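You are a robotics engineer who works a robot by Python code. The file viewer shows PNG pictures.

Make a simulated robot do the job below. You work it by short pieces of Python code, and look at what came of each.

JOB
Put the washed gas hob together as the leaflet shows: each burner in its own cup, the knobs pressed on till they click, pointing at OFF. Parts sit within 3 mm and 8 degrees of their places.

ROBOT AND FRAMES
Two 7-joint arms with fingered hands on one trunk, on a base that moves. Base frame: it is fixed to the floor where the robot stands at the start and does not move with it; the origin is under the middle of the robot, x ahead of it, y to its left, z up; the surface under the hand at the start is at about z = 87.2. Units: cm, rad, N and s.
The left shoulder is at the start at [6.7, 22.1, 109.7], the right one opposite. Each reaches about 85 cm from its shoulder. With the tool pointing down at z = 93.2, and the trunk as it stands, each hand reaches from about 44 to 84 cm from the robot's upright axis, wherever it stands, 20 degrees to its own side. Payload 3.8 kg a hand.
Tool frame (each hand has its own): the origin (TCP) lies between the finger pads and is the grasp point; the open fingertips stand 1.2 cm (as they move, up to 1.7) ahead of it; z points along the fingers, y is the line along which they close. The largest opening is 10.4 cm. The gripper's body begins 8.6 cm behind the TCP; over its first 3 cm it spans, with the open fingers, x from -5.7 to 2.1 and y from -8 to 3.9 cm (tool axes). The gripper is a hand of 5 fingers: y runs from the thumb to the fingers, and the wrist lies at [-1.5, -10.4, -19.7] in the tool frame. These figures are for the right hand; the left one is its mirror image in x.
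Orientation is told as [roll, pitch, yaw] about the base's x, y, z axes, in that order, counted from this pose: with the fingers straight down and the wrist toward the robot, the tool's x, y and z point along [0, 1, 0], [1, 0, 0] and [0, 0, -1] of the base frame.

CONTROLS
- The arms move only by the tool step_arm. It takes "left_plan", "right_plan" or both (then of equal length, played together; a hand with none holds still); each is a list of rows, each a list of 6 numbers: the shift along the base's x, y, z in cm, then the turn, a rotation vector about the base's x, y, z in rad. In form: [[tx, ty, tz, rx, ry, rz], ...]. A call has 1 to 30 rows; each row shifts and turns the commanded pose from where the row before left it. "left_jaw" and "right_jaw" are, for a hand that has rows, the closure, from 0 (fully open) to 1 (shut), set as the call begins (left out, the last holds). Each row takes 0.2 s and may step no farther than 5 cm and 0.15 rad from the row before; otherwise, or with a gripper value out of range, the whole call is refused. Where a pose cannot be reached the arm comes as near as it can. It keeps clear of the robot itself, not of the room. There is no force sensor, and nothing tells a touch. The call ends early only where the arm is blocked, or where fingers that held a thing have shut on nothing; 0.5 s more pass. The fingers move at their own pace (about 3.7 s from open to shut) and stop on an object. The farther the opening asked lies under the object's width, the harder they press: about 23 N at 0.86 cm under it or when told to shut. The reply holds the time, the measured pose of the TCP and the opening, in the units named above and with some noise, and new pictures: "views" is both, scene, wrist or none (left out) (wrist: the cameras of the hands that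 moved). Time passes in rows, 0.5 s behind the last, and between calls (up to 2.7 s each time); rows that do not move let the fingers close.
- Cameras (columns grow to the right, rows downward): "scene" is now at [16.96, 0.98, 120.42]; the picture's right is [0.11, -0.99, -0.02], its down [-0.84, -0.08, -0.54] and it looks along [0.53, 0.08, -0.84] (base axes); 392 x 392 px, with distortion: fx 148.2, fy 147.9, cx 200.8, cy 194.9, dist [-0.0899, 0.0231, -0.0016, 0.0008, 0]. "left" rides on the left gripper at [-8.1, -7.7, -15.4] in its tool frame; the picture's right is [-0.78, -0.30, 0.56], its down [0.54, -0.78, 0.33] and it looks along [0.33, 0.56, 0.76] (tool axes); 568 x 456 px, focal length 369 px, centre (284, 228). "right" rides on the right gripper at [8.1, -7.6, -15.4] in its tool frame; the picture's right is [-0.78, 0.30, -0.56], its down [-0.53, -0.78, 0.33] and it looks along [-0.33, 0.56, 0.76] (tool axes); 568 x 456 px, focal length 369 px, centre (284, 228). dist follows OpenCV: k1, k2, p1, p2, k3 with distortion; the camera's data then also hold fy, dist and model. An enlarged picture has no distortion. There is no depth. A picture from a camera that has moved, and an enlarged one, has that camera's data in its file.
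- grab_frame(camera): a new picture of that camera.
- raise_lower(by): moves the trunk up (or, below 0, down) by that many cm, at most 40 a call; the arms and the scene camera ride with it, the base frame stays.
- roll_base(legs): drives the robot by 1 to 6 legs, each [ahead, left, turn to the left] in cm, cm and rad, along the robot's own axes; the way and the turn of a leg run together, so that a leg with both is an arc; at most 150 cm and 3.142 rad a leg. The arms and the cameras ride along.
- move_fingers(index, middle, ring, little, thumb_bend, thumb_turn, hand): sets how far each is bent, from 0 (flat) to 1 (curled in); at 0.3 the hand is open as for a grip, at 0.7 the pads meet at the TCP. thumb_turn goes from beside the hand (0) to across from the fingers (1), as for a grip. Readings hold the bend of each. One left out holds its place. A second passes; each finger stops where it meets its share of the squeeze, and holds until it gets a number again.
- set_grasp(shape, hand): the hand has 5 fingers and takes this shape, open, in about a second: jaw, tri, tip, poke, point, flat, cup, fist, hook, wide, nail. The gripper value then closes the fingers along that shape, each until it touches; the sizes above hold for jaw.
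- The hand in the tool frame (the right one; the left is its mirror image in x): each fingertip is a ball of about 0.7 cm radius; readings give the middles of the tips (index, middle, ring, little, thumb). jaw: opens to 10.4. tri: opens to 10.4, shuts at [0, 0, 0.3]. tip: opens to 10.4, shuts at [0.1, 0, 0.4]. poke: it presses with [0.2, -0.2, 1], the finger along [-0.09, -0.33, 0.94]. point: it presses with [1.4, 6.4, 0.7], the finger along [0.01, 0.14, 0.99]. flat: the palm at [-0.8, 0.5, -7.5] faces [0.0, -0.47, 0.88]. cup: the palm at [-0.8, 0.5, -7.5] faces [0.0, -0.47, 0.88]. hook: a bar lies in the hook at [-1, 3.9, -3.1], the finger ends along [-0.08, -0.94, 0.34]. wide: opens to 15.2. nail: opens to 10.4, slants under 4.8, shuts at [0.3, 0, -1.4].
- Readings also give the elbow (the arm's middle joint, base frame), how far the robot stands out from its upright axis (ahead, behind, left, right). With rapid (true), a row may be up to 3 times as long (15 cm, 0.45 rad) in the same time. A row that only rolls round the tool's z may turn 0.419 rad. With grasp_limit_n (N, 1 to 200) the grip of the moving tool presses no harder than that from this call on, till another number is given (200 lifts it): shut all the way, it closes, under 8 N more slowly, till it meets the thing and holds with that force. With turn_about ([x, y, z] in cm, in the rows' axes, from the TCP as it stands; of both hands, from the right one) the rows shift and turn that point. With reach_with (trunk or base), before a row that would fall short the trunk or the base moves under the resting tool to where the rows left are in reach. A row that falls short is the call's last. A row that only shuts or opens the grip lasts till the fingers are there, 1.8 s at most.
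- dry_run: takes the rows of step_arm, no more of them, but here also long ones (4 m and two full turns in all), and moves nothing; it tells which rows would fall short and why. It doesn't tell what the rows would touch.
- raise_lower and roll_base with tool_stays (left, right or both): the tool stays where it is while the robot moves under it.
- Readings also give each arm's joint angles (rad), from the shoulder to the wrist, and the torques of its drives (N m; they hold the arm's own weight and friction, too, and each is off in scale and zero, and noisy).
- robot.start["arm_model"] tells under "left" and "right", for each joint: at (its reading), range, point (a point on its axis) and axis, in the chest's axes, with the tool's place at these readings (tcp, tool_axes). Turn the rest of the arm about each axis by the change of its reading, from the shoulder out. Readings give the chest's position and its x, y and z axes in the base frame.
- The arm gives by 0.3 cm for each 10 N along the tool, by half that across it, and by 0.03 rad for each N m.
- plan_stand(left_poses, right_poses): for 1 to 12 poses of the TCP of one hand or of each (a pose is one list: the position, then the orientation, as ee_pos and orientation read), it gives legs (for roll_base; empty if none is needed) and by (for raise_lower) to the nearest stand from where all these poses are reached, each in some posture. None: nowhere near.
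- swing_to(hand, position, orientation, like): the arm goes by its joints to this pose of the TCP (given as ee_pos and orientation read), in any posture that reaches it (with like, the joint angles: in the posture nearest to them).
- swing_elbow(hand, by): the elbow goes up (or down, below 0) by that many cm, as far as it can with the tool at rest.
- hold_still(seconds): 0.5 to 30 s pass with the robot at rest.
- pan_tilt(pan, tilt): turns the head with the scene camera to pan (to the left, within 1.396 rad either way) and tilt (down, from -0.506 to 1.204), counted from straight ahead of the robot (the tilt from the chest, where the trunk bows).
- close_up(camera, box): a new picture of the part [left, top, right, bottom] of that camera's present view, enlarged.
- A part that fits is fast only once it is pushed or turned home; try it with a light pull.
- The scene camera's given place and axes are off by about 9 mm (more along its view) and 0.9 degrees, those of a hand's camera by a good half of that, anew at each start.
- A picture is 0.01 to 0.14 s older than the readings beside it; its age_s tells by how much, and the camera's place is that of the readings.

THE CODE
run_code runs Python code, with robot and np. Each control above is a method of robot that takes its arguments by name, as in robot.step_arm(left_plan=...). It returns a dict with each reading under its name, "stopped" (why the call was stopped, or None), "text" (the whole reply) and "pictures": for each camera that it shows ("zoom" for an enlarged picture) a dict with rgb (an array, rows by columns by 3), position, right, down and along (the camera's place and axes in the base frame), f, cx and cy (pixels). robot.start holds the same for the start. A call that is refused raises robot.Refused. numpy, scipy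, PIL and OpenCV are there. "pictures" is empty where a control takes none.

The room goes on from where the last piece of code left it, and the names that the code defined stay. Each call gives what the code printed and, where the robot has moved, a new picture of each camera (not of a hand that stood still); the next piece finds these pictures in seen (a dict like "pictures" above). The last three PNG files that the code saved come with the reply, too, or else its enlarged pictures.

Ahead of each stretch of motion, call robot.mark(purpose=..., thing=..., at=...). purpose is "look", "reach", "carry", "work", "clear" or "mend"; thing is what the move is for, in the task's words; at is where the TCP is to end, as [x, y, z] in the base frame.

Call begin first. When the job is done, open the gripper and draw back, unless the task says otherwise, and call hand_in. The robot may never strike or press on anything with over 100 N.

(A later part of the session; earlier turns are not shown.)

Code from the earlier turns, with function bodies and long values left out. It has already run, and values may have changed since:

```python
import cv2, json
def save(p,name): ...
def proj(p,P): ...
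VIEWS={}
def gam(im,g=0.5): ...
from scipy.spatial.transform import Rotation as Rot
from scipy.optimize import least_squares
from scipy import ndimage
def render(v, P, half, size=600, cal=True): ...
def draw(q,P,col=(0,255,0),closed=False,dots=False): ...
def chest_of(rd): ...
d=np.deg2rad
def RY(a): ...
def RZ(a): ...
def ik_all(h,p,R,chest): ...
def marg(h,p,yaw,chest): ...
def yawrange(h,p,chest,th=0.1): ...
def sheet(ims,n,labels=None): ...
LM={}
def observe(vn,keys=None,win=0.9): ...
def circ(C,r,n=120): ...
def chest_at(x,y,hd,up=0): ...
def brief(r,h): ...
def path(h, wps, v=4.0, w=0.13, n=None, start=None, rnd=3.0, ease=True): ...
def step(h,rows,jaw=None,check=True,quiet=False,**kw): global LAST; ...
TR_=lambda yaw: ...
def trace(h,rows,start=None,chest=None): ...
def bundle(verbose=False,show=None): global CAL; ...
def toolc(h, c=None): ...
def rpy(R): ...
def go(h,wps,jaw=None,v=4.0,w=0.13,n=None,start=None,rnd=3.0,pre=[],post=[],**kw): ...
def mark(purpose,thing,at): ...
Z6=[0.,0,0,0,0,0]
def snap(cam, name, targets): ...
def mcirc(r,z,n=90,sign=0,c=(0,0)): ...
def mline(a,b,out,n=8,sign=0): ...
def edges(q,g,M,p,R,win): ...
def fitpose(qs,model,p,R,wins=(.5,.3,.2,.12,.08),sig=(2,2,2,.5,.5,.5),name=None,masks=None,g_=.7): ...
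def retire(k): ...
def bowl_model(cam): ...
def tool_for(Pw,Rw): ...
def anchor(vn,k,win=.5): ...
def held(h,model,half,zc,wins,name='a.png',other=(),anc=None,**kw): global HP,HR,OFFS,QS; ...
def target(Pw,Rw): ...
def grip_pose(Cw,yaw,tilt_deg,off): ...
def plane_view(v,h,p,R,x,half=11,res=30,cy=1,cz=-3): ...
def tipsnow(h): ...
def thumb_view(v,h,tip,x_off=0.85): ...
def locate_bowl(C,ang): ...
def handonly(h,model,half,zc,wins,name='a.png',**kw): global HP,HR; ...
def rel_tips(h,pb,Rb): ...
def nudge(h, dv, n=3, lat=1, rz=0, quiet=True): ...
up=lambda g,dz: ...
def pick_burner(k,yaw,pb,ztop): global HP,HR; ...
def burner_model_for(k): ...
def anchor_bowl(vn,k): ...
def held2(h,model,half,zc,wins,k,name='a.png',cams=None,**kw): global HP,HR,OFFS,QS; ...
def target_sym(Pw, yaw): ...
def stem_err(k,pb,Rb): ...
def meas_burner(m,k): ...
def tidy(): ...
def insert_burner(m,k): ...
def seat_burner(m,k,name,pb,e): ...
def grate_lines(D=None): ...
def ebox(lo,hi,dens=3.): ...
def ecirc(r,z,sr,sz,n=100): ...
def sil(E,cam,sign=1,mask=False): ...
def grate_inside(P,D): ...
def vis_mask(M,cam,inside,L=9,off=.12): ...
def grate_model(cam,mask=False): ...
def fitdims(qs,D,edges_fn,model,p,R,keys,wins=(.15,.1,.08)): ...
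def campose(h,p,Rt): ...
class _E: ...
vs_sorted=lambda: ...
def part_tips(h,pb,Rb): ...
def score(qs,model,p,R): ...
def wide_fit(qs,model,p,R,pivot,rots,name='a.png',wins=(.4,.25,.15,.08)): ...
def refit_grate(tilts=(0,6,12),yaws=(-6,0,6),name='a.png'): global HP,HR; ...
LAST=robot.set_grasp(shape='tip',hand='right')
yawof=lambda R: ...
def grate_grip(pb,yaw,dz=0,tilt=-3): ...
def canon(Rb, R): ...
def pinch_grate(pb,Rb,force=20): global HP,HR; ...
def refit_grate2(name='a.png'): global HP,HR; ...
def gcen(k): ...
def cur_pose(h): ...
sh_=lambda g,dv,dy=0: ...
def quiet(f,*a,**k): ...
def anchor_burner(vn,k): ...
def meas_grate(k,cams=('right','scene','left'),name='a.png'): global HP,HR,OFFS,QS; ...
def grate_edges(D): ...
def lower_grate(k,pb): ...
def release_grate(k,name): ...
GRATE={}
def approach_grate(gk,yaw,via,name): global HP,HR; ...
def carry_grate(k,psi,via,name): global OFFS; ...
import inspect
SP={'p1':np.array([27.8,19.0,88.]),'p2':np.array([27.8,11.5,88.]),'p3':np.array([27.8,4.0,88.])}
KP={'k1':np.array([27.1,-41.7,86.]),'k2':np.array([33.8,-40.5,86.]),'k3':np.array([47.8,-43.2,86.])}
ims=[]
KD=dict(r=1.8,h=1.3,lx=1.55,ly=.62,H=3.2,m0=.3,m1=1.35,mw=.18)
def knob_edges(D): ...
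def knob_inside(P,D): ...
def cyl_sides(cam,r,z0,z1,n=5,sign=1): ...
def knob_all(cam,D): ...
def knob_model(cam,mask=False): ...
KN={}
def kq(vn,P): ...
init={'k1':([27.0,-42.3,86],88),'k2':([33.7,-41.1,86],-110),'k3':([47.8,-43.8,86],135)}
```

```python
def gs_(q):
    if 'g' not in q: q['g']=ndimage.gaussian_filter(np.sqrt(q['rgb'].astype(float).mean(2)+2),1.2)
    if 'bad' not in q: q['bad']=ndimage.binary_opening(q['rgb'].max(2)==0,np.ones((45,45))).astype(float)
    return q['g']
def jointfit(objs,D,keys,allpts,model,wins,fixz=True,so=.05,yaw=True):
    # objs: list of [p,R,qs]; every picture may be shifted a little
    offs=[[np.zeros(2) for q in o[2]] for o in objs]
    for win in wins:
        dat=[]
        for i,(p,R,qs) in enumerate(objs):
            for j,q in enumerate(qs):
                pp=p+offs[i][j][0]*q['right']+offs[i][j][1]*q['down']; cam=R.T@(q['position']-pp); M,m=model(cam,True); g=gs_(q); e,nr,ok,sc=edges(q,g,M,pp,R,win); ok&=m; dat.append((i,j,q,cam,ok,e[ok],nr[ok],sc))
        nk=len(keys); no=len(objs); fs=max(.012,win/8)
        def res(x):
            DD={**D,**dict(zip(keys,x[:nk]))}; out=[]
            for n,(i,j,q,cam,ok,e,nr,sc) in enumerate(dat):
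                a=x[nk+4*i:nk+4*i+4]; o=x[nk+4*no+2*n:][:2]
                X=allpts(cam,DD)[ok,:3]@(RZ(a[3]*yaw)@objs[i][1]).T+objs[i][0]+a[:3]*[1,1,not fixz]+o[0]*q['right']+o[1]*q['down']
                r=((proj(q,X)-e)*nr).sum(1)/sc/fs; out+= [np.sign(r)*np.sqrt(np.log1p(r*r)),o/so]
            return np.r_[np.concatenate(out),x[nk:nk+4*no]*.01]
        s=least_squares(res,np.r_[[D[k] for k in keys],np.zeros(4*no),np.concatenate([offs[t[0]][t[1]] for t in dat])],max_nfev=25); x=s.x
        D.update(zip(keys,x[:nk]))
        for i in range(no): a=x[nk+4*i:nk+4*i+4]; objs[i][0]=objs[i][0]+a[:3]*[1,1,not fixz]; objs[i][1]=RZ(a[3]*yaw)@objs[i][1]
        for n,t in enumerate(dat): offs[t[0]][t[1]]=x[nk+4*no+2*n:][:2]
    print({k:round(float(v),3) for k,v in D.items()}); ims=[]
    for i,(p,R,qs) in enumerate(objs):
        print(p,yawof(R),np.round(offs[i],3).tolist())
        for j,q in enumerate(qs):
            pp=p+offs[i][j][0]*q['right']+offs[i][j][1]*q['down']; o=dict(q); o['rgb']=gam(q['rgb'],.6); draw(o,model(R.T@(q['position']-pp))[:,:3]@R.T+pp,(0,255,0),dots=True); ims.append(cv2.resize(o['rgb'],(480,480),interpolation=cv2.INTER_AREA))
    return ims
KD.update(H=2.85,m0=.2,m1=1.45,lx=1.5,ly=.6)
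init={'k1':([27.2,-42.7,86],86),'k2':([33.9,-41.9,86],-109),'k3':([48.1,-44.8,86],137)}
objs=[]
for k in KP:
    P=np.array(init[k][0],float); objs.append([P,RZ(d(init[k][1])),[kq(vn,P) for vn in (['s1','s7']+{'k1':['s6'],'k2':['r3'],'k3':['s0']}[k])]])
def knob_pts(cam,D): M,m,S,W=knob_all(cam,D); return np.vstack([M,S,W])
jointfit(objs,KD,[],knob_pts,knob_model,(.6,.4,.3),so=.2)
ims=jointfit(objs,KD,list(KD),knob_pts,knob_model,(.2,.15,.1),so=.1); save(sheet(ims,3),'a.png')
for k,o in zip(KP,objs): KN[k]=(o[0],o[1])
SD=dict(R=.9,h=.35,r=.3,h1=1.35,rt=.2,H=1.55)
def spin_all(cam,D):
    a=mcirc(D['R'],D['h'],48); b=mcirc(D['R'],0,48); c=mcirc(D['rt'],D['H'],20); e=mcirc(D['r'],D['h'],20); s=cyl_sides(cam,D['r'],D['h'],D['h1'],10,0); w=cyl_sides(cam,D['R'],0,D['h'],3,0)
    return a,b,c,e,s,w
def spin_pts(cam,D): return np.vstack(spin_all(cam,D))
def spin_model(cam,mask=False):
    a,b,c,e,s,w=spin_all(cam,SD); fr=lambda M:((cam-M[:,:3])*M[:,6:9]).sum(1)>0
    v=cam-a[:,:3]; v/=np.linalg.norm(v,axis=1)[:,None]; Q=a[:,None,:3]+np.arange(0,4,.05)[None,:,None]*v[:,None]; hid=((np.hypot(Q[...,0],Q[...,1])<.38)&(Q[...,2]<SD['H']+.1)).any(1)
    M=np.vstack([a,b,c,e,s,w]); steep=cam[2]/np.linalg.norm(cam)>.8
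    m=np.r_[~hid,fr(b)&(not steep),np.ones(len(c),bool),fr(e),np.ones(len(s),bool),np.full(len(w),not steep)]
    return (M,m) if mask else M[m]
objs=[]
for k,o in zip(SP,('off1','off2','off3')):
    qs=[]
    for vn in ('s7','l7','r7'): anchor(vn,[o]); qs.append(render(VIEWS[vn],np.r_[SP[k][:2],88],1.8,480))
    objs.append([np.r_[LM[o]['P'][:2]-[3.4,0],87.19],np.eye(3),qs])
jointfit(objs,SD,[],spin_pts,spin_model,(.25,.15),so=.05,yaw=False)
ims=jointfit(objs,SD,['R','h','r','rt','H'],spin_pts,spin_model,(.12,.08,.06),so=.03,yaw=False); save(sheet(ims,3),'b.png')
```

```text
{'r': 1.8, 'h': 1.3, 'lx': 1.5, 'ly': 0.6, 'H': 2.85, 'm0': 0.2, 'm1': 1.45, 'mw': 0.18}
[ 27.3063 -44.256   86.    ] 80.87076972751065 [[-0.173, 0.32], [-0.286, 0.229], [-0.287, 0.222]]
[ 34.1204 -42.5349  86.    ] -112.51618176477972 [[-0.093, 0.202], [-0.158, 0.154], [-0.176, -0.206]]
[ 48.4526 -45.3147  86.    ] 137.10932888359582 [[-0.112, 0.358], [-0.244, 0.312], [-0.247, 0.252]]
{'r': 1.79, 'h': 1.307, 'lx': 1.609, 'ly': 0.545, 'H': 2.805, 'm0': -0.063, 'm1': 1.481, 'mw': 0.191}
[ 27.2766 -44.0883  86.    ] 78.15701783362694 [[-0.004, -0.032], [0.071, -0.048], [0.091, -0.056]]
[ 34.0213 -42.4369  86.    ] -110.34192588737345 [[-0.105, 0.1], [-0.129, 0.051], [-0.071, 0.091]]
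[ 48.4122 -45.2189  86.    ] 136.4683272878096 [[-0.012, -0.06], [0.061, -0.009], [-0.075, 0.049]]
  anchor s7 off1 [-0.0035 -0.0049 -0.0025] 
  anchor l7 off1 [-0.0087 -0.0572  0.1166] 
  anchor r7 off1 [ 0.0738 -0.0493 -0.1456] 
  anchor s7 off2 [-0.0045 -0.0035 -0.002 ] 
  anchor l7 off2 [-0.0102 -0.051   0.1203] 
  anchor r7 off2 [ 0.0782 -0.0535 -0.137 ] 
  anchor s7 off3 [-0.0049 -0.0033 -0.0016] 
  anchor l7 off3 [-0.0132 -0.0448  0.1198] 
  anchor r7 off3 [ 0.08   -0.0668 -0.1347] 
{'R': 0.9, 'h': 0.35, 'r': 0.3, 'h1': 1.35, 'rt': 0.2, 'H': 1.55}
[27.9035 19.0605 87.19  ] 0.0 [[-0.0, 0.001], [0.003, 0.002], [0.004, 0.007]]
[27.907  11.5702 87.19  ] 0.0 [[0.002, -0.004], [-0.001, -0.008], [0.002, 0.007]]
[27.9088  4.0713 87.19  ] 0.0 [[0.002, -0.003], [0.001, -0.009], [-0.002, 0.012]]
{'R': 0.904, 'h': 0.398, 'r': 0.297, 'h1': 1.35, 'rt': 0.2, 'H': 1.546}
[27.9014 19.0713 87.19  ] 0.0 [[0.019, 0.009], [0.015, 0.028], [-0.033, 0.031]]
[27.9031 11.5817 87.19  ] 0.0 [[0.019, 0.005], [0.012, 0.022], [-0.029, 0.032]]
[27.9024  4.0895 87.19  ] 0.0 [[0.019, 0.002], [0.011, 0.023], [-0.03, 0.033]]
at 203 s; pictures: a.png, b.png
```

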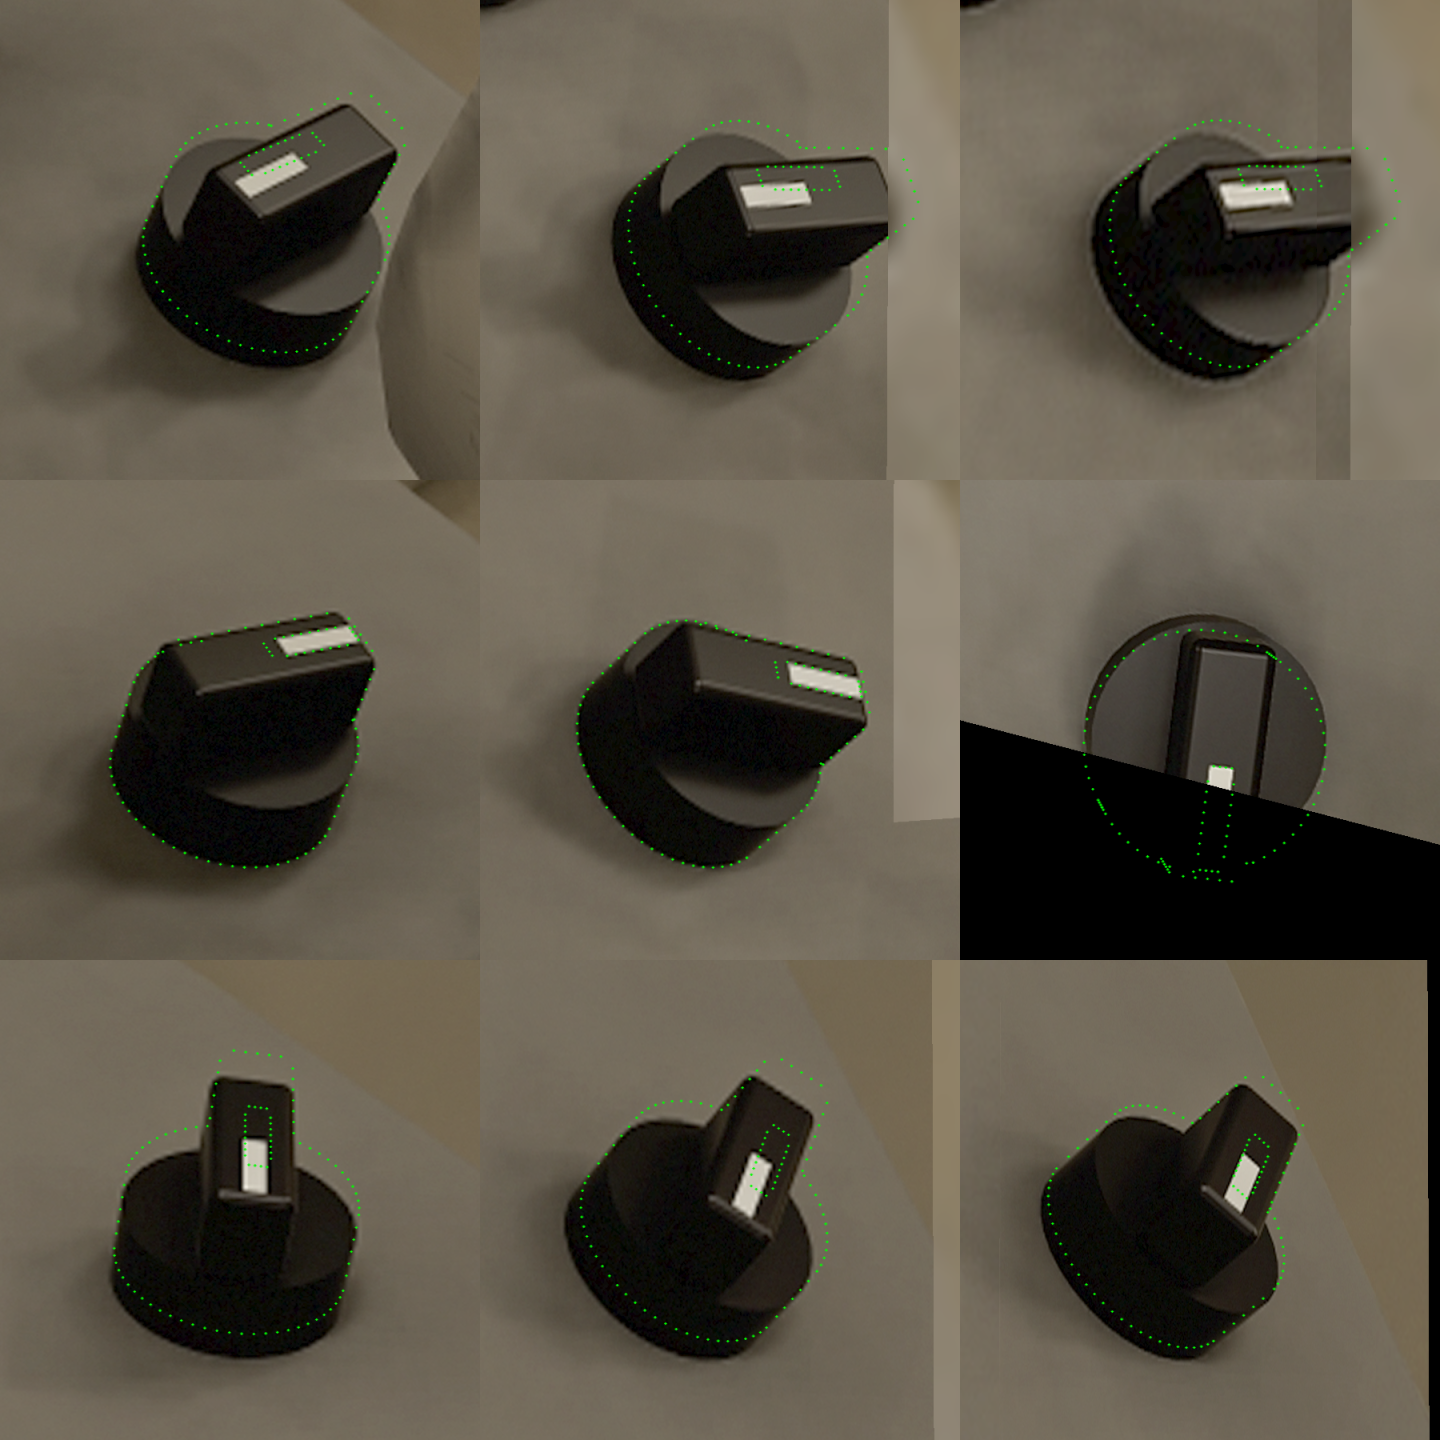

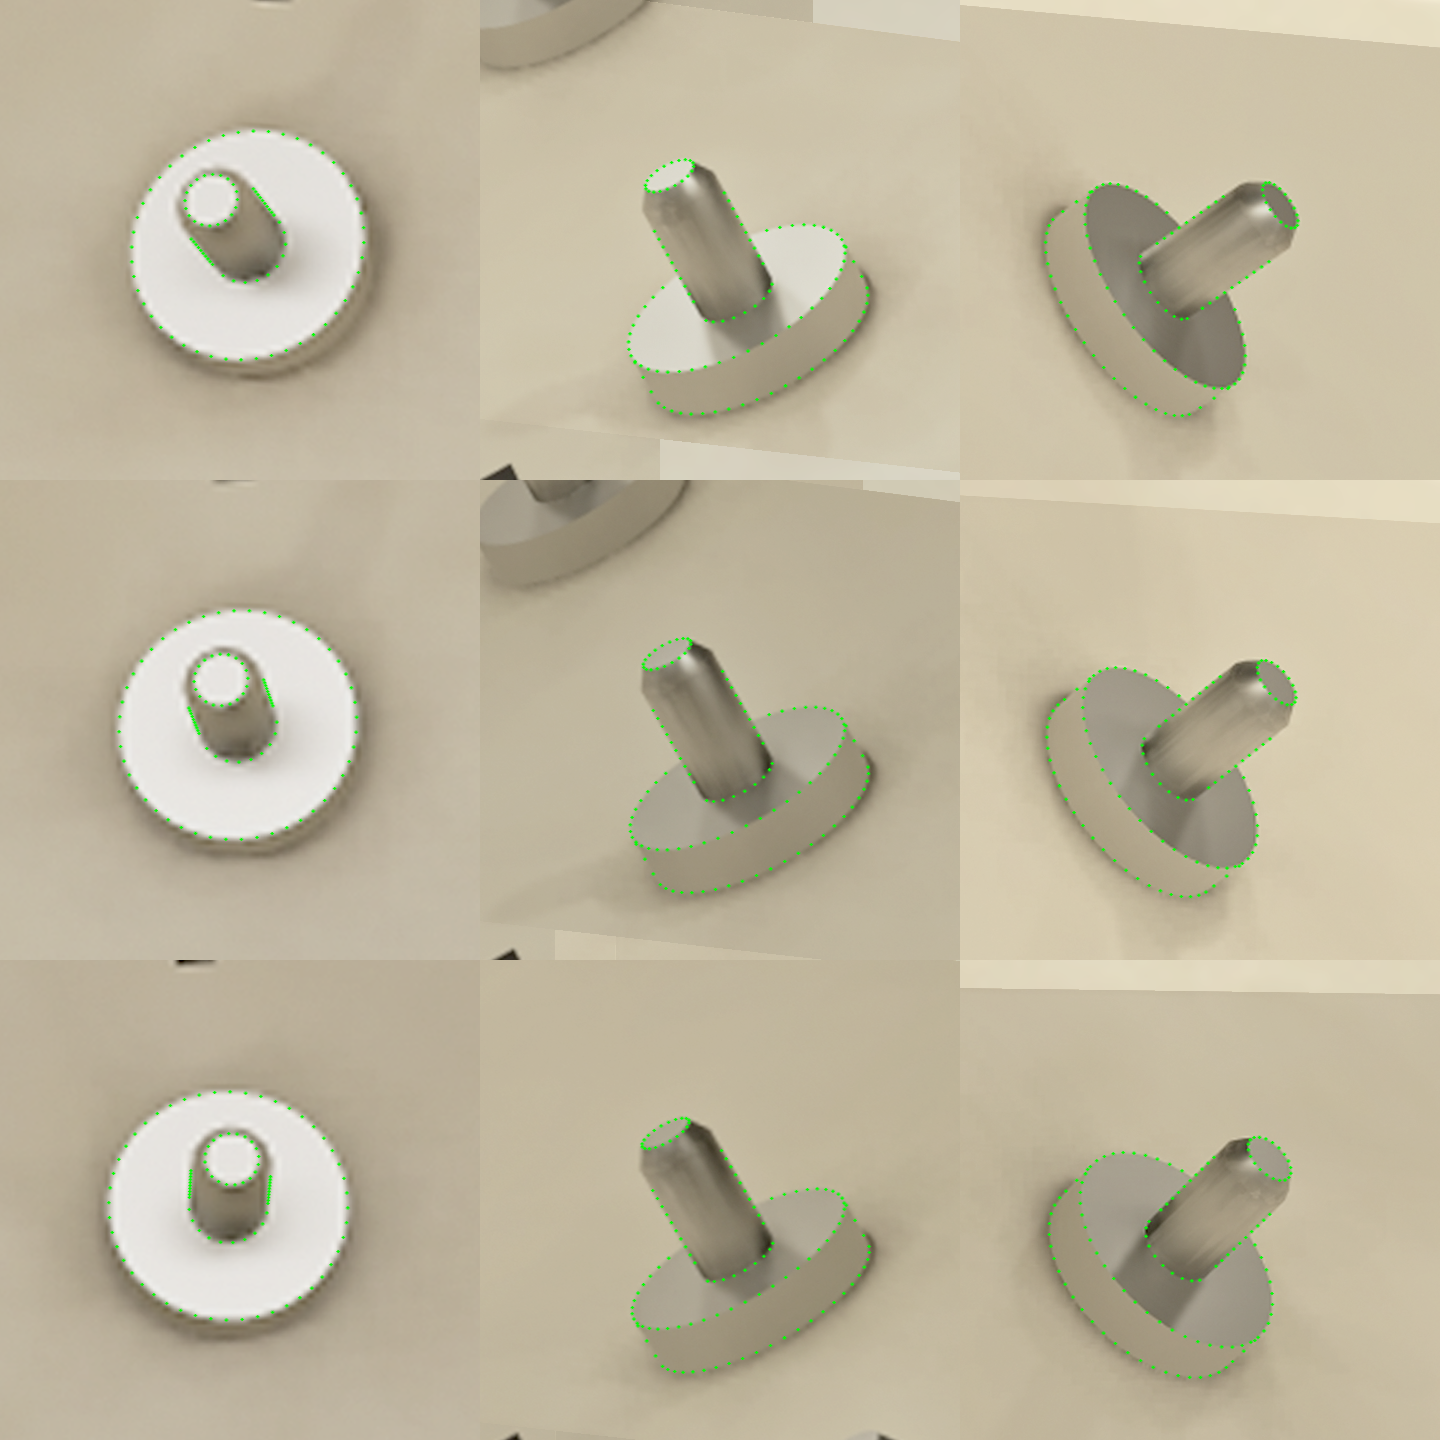

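```python
for k,o in zip(list(SP),objs): SP[k]=np.r_[o[0][:2],87.17]
KD.update(r=1.8,h=1.3,lx=1.55,ly=.56,H=2.78,m0=.2,m1=1.48,mw=.19)
init={'k1':([27.15,-43.55,86],80),'k2':([33.95,-42.25,86],-111),'k3':([48.1,-44.75,86],137)}
snap('scene','s7',[(np.array(init[k][0])+[0,0,1.3],3.6) for k in KP]+[(SP[k],2.6) for k in SP]+[(LM[k]['P'],2.5) for k in ('off1','off2','off3')]); anchor('s7','off3')
objs=[]
for k in KP:
    P=np.array(init[k][0],float); objs.append([P,RZ(d(init[k][1])),[kq(vn,P) for vn in (['s1','s7']+{'k1':[],'k2':['r3'],'k3':['s0']}[k])]])
jointfit(objs,KD,[],knob_pts,knob_model,(.4,.3,.2),so=.01)
ims=jointfit(objs,KD,list(KD),knob_pts,knob_model,(.25,.2,.15,.1),so=.04); save(sheet(ims,3),'a.png')
for k,o in zip(KP,objs): KN[k]=(o[0],o[1])
```

```text
anchor s7 off3 [-0.0049 -0.0033 -0.0016] 
{'r': 1.8, 'h': 1.3, 'lx': 1.55, 'ly': 0.56, 'H': 2.78, 'm0': 0.2, 'm1': 1.48, 'mw': 0.19}
[ 27.1689 -43.7666  86.    ] 80.30436603777011 [[-0.003, 0.001], [-0.0, 0.003]]
[ 33.9971 -42.267   86.    ] -110.38808840356462 [[-0.008, 0.007], [-0.008, 0.006], [0.002, 0.012]]
[ 48.0825 -44.8065  86.    ] 137.8040142223819 [[0.001, 0.003], [-0.001, -0.001], [-0.006, 0.005]]
{'r': 1.785, 'h': 1.304, 'lx': 1.546, 'ly': 0.596, 'H': 2.781, 'm0': 0.175, 'm1': 1.489, 'mw': 0.179}
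[ 27.1641 -43.7431  86.    ] 80.70388039217433 [[0.001, -0.008], [0.008, -0.003]]
[ 33.9873 -42.2377  86.    ] -109.73973790686696 [[-0.002, -0.002], [0.002, -0.001], [0.022, 0.03]]
[ 48.1057 -44.8429  86.    ] 137.19867434368237 [[-0.003, 0.032], [-0.019, 0.025], [-0.029, 0.024]]
at 203 s; pictures: a.png
```

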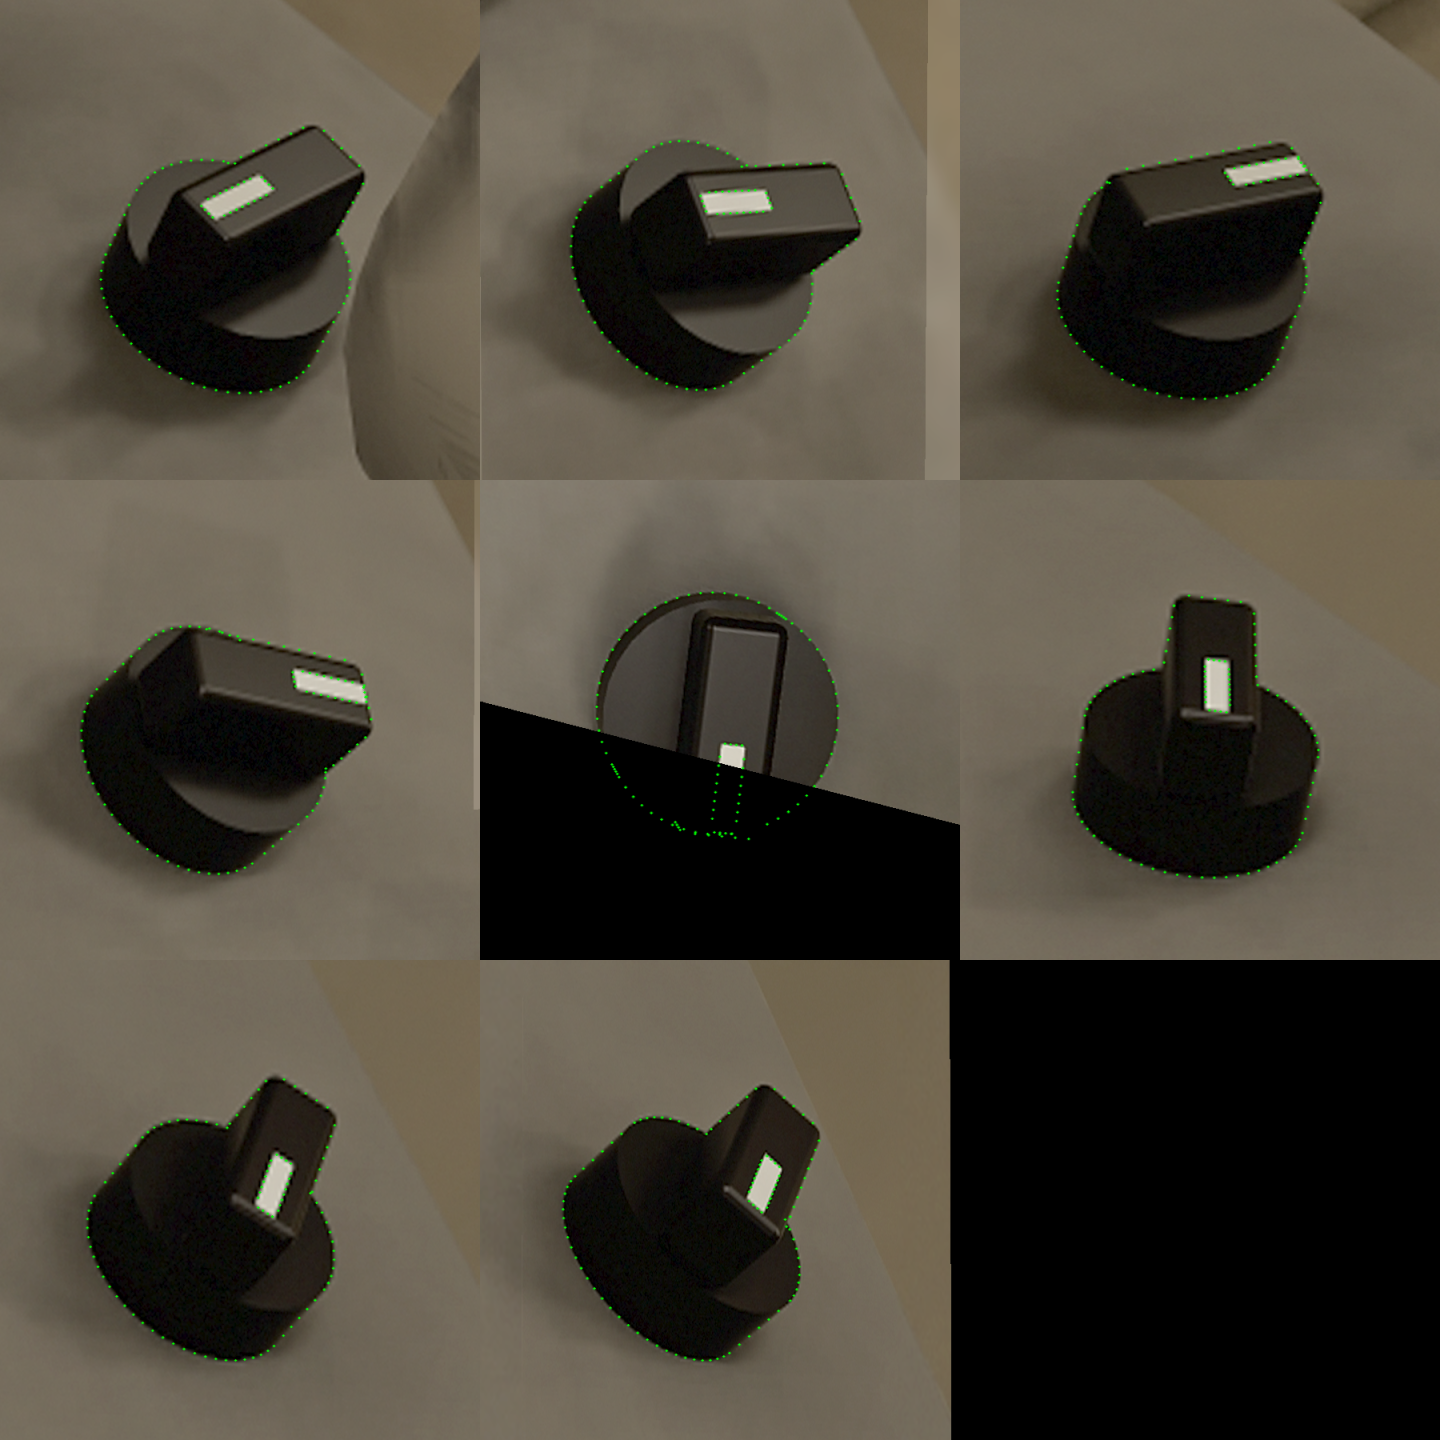

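```python
KD.update(r=1.795,H=2.79)
ch=chest_of(LAST); print(' '*4+''.join('%-9d'%y for y in range(-180,180,90)))
for k in KN: print(k+'  '+yawrange('right',KN[k][0]+[0,0,2.4],ch), [round(marg('right',KN[k][0]+[0,0,z],d(yawof(KN[k][1])+90),ch),2) for z in (2.4,5,8)])
for k in SP: print(k+'  '+yawrange('right',SP[k]+[0,0,2.8],ch), [round(marg('right',SP[k]+[0,0,z],d(90),ch),2) for z in (2.4,5,8)])
for j in robot.start['arm_model']['right']['joints'] if 'joints' in robot.start['arm_model']['right'] else [robot.start['arm_model']['right']]: print(j)
```

```text
-180     -90      0        90       
k1    .+++++###+++####################+. [np.float64(0.08), np.float64(0.09), np.float64(0.06)]
k2    .++#############################+. [np.float64(0.42), np.float64(0.38), np.float64(0.33)]
k3    +#######################.          [np.float64(0.41), np.float64(0.37), np.float64(0.33)]
p1  ###++++...   .+++################### [np.float64(0.45), np.float64(0.41), np.float64(0.37)]
p2  #########+.  .++##+++++++++######### [np.float64(0.29), np.float64(0.25), np.float64(0.21)]
p3  #########+.  .+++..    ...+++####### [np.float64(0.19), np.float64(0.14), np.float64(0.1)]
{'at': [1.82143, 0.33667, -1.08996, 2.01533, 1.13237, -2.0101, 1.44094], 'range': [[-1.15192, 2.96706], [-0.40143, 2.56563], [-2.56563, 2.56563], [0.03491, 2.51327], [-2.86234, 2.86234], [-2.00713, 2.00713], [-3.00197, 3.00197]], 'point': [[3.97, -15.22, 0.02], [3.97, -22.12, 0.02], [11.98, -25.02, 2.07], [31.17, -29.3, 8.4], [31.3, -19.7, 13.57], [25.93, 0.32, 21.81], [30.05, 0.32, 18.16]], 'axis': [[0.0, -1.0, -0.0001], [0.2483, 0.0001, -0.9687], [0.9143, -0.3304, 0.2343], [-0.3681, -0.4366, 0.8209], [-0.2407, 0.8975, 0.3695], [0.6569, -0.1296, 0.7428], [0.7491, -0.0002, -0.6625]], 'slides': [False, False, False,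 False, False, False, False], 'tcp': [40.1, 1.82, 4.56], 'tool_axes': [[0.0002, 1.0, -0.0001], [0.9799, -0.0002, 0.1995], [0.1995, -0.0001, -0.9799]]}
at 203 s; pictures: none, as the robot has not moved
```

```python
def knob_grip(pb,yaw,dz=0,tilt=-2): return grip_pose(np.array(pb)+[0,0,2.08+dz],yaw,tilt,[0,-.05,.36])
c=cur_pose('right'); print(c)
def PL(k,dz=0): return knob_grip(SP[k]+[0,0,.4],90,dz)
def PK(k,dz=0): return knob_grip(KN[k][0],{'k1':170.7,'k2':-19.7,'k3':-132.8}[k],dz)
def longrows(wps,start):
    rows=[]; a=start
    for w in wps:
        n=int(np.ceil(abs(w[1]-a[1])/100+1e-6)); st=(a[0],Rot.from_rotvec(a[2]).as_matrix()@TR_(a[1])); rows+=path('right',[w],n=n,start=st,ease=False); a=w
    return rows
W=[sh_(c,[0,0,4]),PK('k1',7),PK('k1'),PK('k1',5),PL('p3',3),PL('p3',-.8),PL('p3',4),PK('k2',5),PK('k2'),PK('k2',5),PL('p2',4.5),PL('p2',-.8),PL('p2',5),PK('k3',6),PK('k3'),PK('k3',6),PL('p1',5),PL('p1',-.8)]
rows=longrows(W,c); trace('right',rows); r=robot.dry_run(right_plan=rows); print(len(rows),r['text'])
for g in (PK('k1'),PL('p3'),PL('p3',3)):
    s=ik_all('right',g[0],Rot.from_rotvec(g[2]).as_matrix()@TR_(g[1]),ch); i=s[1].argmax(); print(s[0][i],s[1][i],s[2][i])
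```

```text
(array([44.1748, -8.7579, 91.5433]), np.float64(135.25179795432828), array([0.0472, 0.0579, 0.0003]))
0.55@100 0.01@84 0.08@84 0.09@88 0.14@16 0.21@16 0.12@12 0.00@0 0.33@4 0.41@12 0.33@4 -0.06@0 0.22@24 0.30@28 0.21@24 -0.06@4 0.27@84 0.31@112 0.41@112 0.31@112 0.27@88 -0.02@4 0.37@40 0.46@44
24 right hand would fall short: row 8, 12, 13, 14, 16, 17, 22, 23 (row 8: joint 4 at its end (1 is at the shoulder); short by 14.3 cm and 0.576 rad; another posture of the arm reaches the last pose; with reach_with the robot looks for a place from which the rows are in reach)
right fingertips at the last pose, as now bent (base frame): [[28.0, 23.0, 88.8], [28.9, 18.7, 93.9], [30.5, 18.3, 94.6], [31.6, 18.2, 95.3], [28.0, 15.2, 88.7]]
[ 0.0792  1.418  -0.3763  1.5647  1.5535 -1.8929 -2.9271] 0.07489237445936237 [  7.5079 -42.7884 119.2855]
[-0.13    0.2351 -0.332   2.3318  0.7857 -1.7007 -0.9111] 0.18150288983572027 [  2.204  -19.9621  96.0631]
[-0.0952  0.1585 -0.3069  2.3838  0.77   -1.8246 -0.8819] 0.12950969056819872 [  3.171  -17.8233  95.6449]
at 203 s; pictures: scene
```

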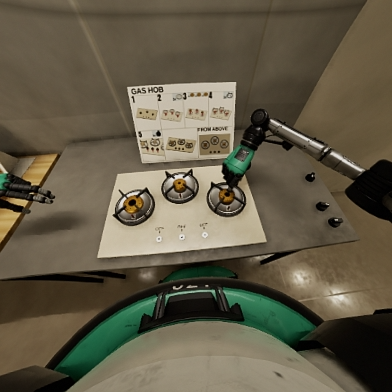

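```python
c=cur_pose('right'); g=PK('k1')
rows=path('right',[sh_(c,[0,0,3.2]),([41,-19,95],143,c[2]),([30,-39,93.6],165,g[2]),up(g,4.2)],v=4.2,w=.135,rnd=2,start=toolc('right')); print(len(rows)); trace('right',rows)
mark('reach','near knob',g[0]); step('right',rows,quiet=True)
LAST=robot.set_grasp(shape='tri',hand='right'); brief(LAST,'right')
p,R=toolc('right'); HP,HR=R.T@(KN['k1'][0]-p),R.T@KN['k1'][1]
WK=(.3,.2,.12,.08)
pb,Rb=handonly('right',knob_model,3.8,1.4,(.45,)+WK,sig=(2,2,.15,.005,.005,.1)); part_tips('right',pb,Rb); print(pb-KN['k1'][0])
```

```text
12
0.57@100 0.53@100 0.51@104 0.46@104 0.42@104 0.37@104 0.32@100 0.29@100 0.22@96 0.16@92 0.15@92 0.10@88
t 206.4 stopped None | base [1.61, 7.94, 0.003] chest [0.56, 8.0, 124.92]
right [27.38, -43.73, 92.5] [  0.11  -2.01 170.91] gap 9.94 tri [0.31, 0.35, 0.95, 0.96, 0.3, 0.98]
  tips [[0.82, 5.78, 0.34], [-0.89, 5.26, 0.44], [-2.48, -0.67, -5.48], [-3.62, -0.88, -6.26], [0.05, -5.93, 0.2]]
  q [0.838, 1.553, -1.143, 1.621, 1.688, -1.881, -2.913] tq [7.43, 6.57, 9.86, 0.38, 0.06, -0.61, 0.05] elbow [7.5, -42.94, 123.49]
fit p [ 27.0418 -43.7868  85.9689] rpy [-0.1862  0.2221 80.5098] inl [(95, 100)]
  in hand [-0.0473  0.0032  6.6953]
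  tips in part: [[-0.91, 5.52, 6.58], [0.81, 5.01, 6.46], [-0.06, -6.18, 6.26]]
[-0.1224 -0.0437 -0.0311]
at 206 s; pictures: scene, right, a.png
```

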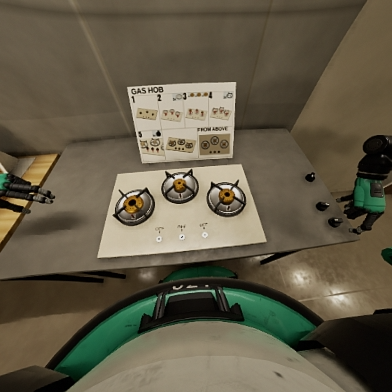

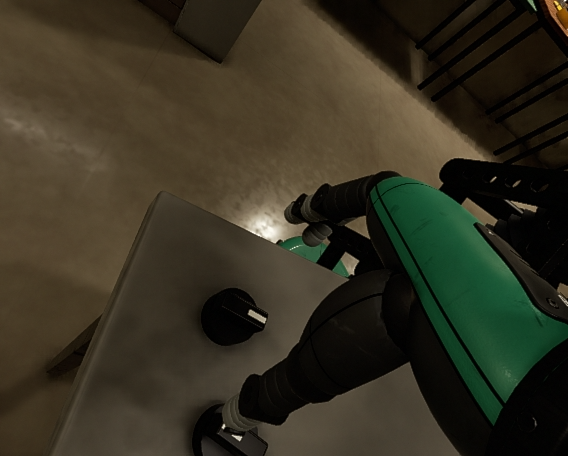

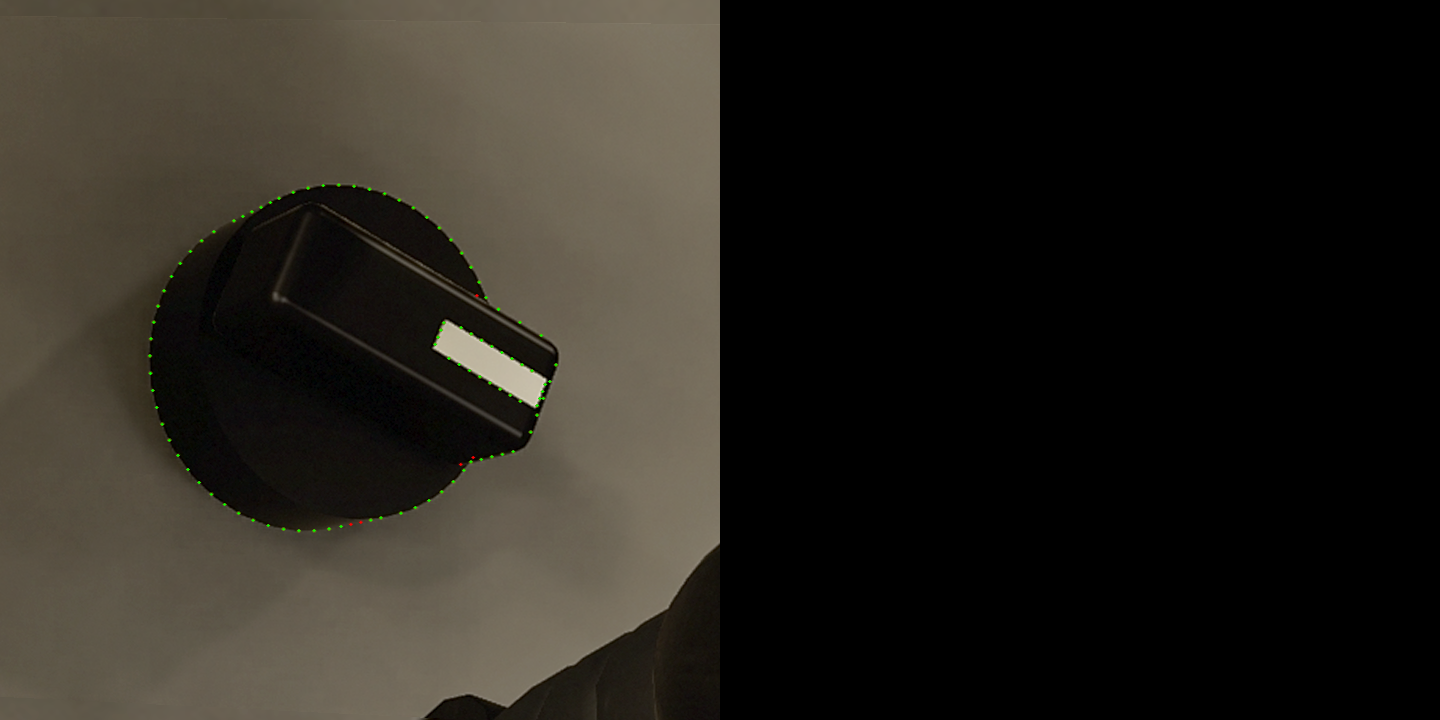

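```python
JK=.73
def down_knob(pb,Rb,yaw,n=13):
    global HP,HR
    go('right',[knob_grip(pb,yaw,.12)],n=n,jaw=JK,quiet=True)
    p,R=toolc('right'); HP,HR=R.T@(pb-p),R.T@Rb; print(LAST['right_finger_gap'],LAST['right_fingertips'])
    pb,Rb=handonly('right',knob_model,3.8,1.4,WK,sig=(2,2,.1,.005,.005,.1)); part_tips('right',pb,Rb); return pb,Rb
pb,Rb=down_knob(pb,Rb,170.5)
```

```text
toolc [ 26.8174 -43.618   88.3757] [  0.1869  -2.0397 170.4976] err [-0.1875  0.1627 -0.1547]
2.82 [[0.85, 2.05, 0.4], [-0.96, 2.12, 0.4], [-2.48, -0.67, -5.48], [-3.62, -0.88, -6.26], [0.04, -2.19, 0.31]]
fit p [ 27.0079 -43.787   85.8413] rpy [-0.3212  0.1002 80.6925] inl [(82, 91)]
  in hand [ 0.127  -0.3059  2.5256]
  tips in part: [[-0.71, 2.27, 2.22], [1.1, 2.33, 2.22], [0.08, -1.97, 2.14]]
at 210 s; pictures: scene, right, a.png
```

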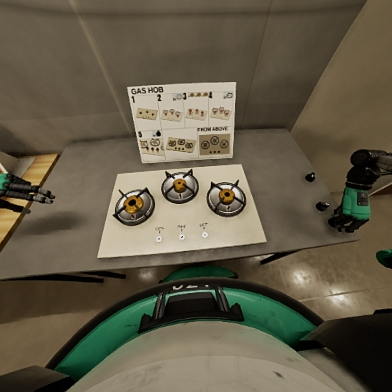

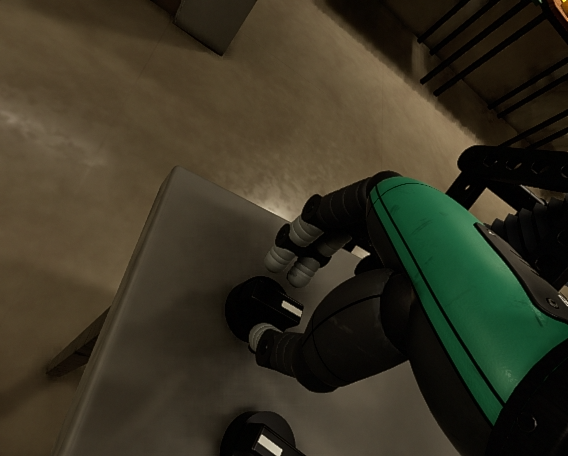

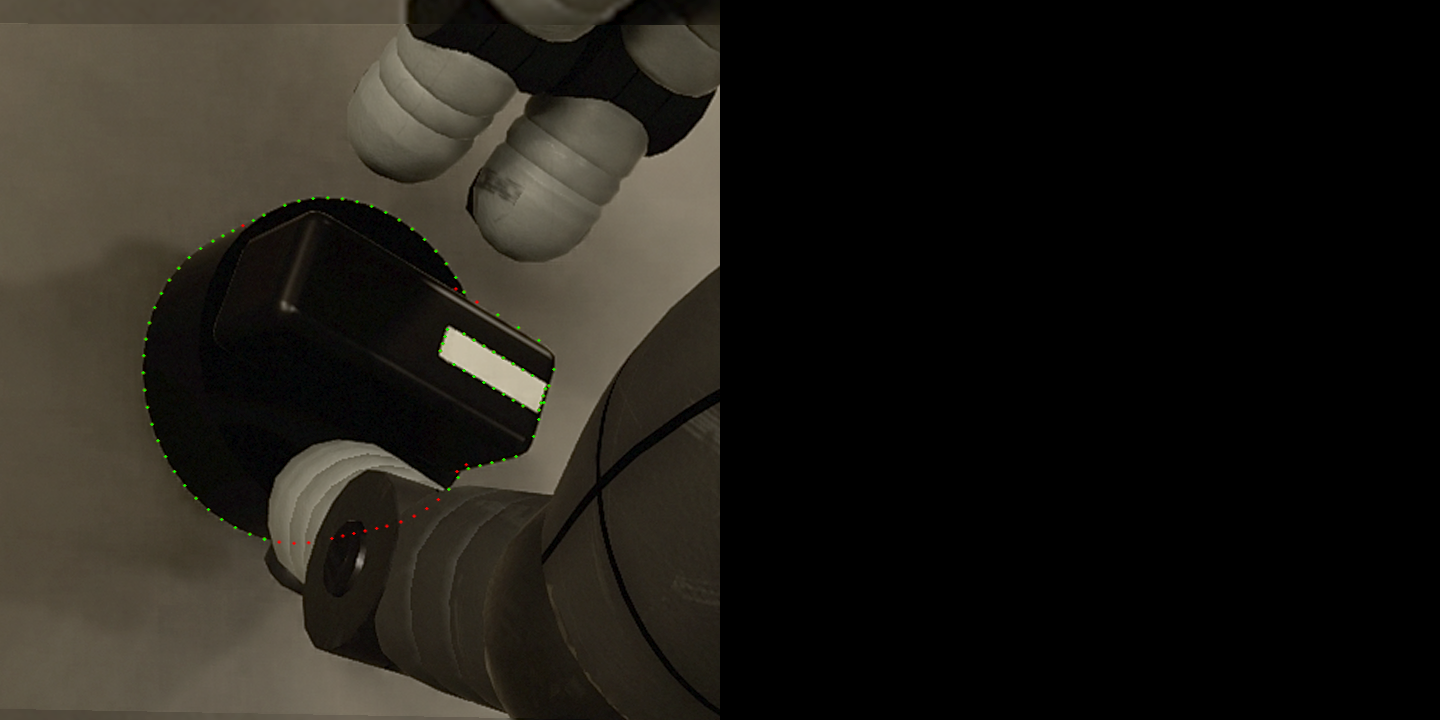

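```python
def pinch_knob(pb,Rb,force=18):
    global HP,HR
    p,R=toolc('right'); T=(p+np.array(LAST['right_fingertips'])[[0,1,4,4]]@R.T-pb)@Rb; e=Rb@(np.array([0,0,2.12])-T.mean(0)); print(e)
    step('right',[[float(t) for t in np.r_[e*.8,0,0,0]],Z6],jaw=1.0,grasp_limit_n=force)
    HP=HP-R.T@e*.8
    pb,Rb=handonly('right',knob_model,3.8,1.4,WK,sig=(2,2,.3,.1,.1,.1)); part_tips('right',pb,Rb); return pb,Rb
pb,Rb=pinch_knob(pb,Rb)
```

```text
[ 0.1391 -0.1631 -0.0578]
t 210.4 stopped None | base [1.61, 7.94, 0.005] chest [0.56, 8.04, 124.92]
right [27.1, -43.67, 88.47] [  0.17  -1.95 170.45] gap 1.39 tri [0.63, 0.62, 0.95, 0.96, 0.66, 1.0]
  tips [[0.88, 1.56, 0.51], [-0.9, 1.68, 0.33], [-2.48, -0.67, -5.48], [-3.62, -0.88, -6.26], [0.01, -1.55, 0.39]]
  q [0.784, 1.499, -1.176, 1.566, 1.662, -1.792, -2.922] tq [5.79, 6.75, 8.05, 0.41, -0.01, -0.53, -0.04] elbow [8.66, -43.13, 121.97]
["right joints allow a turn about the tool's z of: [3.491, 0.0]"]
fit p [ 26.8157 -43.7908  85.9219] rpy [-0.1418 -0.0147 82.0268] inl [(77, 95)]
  in hand [0.1084 0.0503 2.5096]
  tips in part: [[-0.73, 1.46, 2.05], [1.06, 1.52, 2.23], [0.06, -1.68, 2.06]]
at 210 s; pictures: scene, right, a.png
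```

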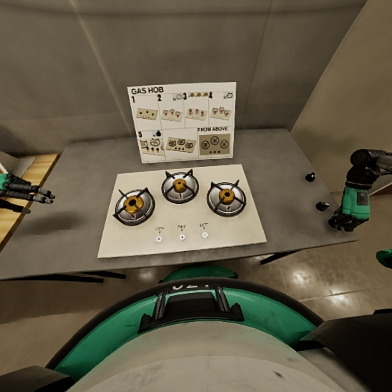

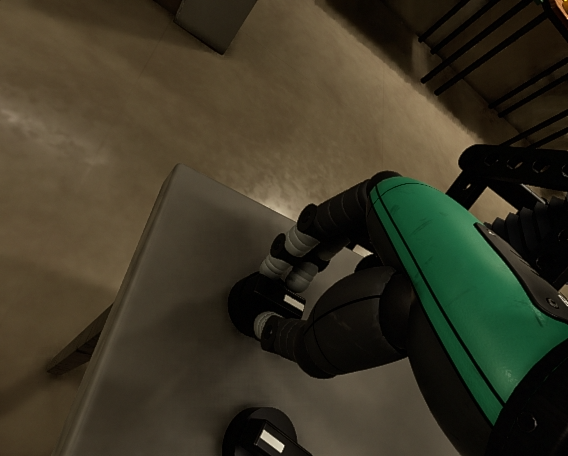

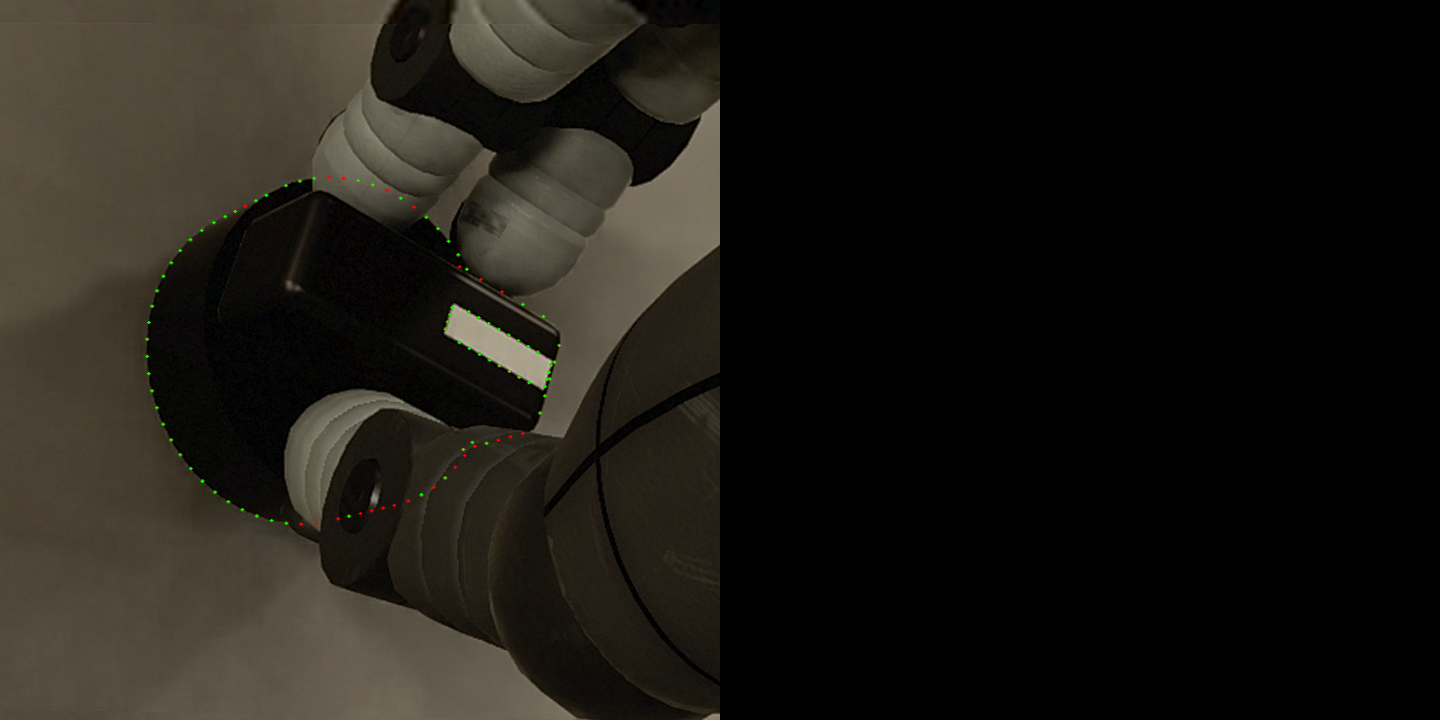

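```python
r=robot.grab_frame(camera='right'); print([k for k in r]); print(r['text'][:600])
pb,Rb=handonly('right',knob_model,3.8,1.4,WK,sig=(2,2,.3,.1,.1,.1))
q=render(snap('scene','t_scene',[(pb+[0,0,1.6],4)]),pb+[0,0,1.6],3.6,700); q2=render(snap('left','t_left',[(pb+[0,0,1.6],4)]),pb+[0,0,1.6],3.6,700); save(sheet([gam(q['rgb']),gam(q2['rgb'])],2),'b.png')
```

```text
['stopped', 'text', 'taken', 'pictures']
taken
fit p [ 26.8228 -43.7948  85.9373] rpy [-0.2233 -0.1386 81.7801] inl [(74, 95)]
  in hand [0.1112 0.0431 2.4939]
at 210 s; pictures: a.png, b.png
```

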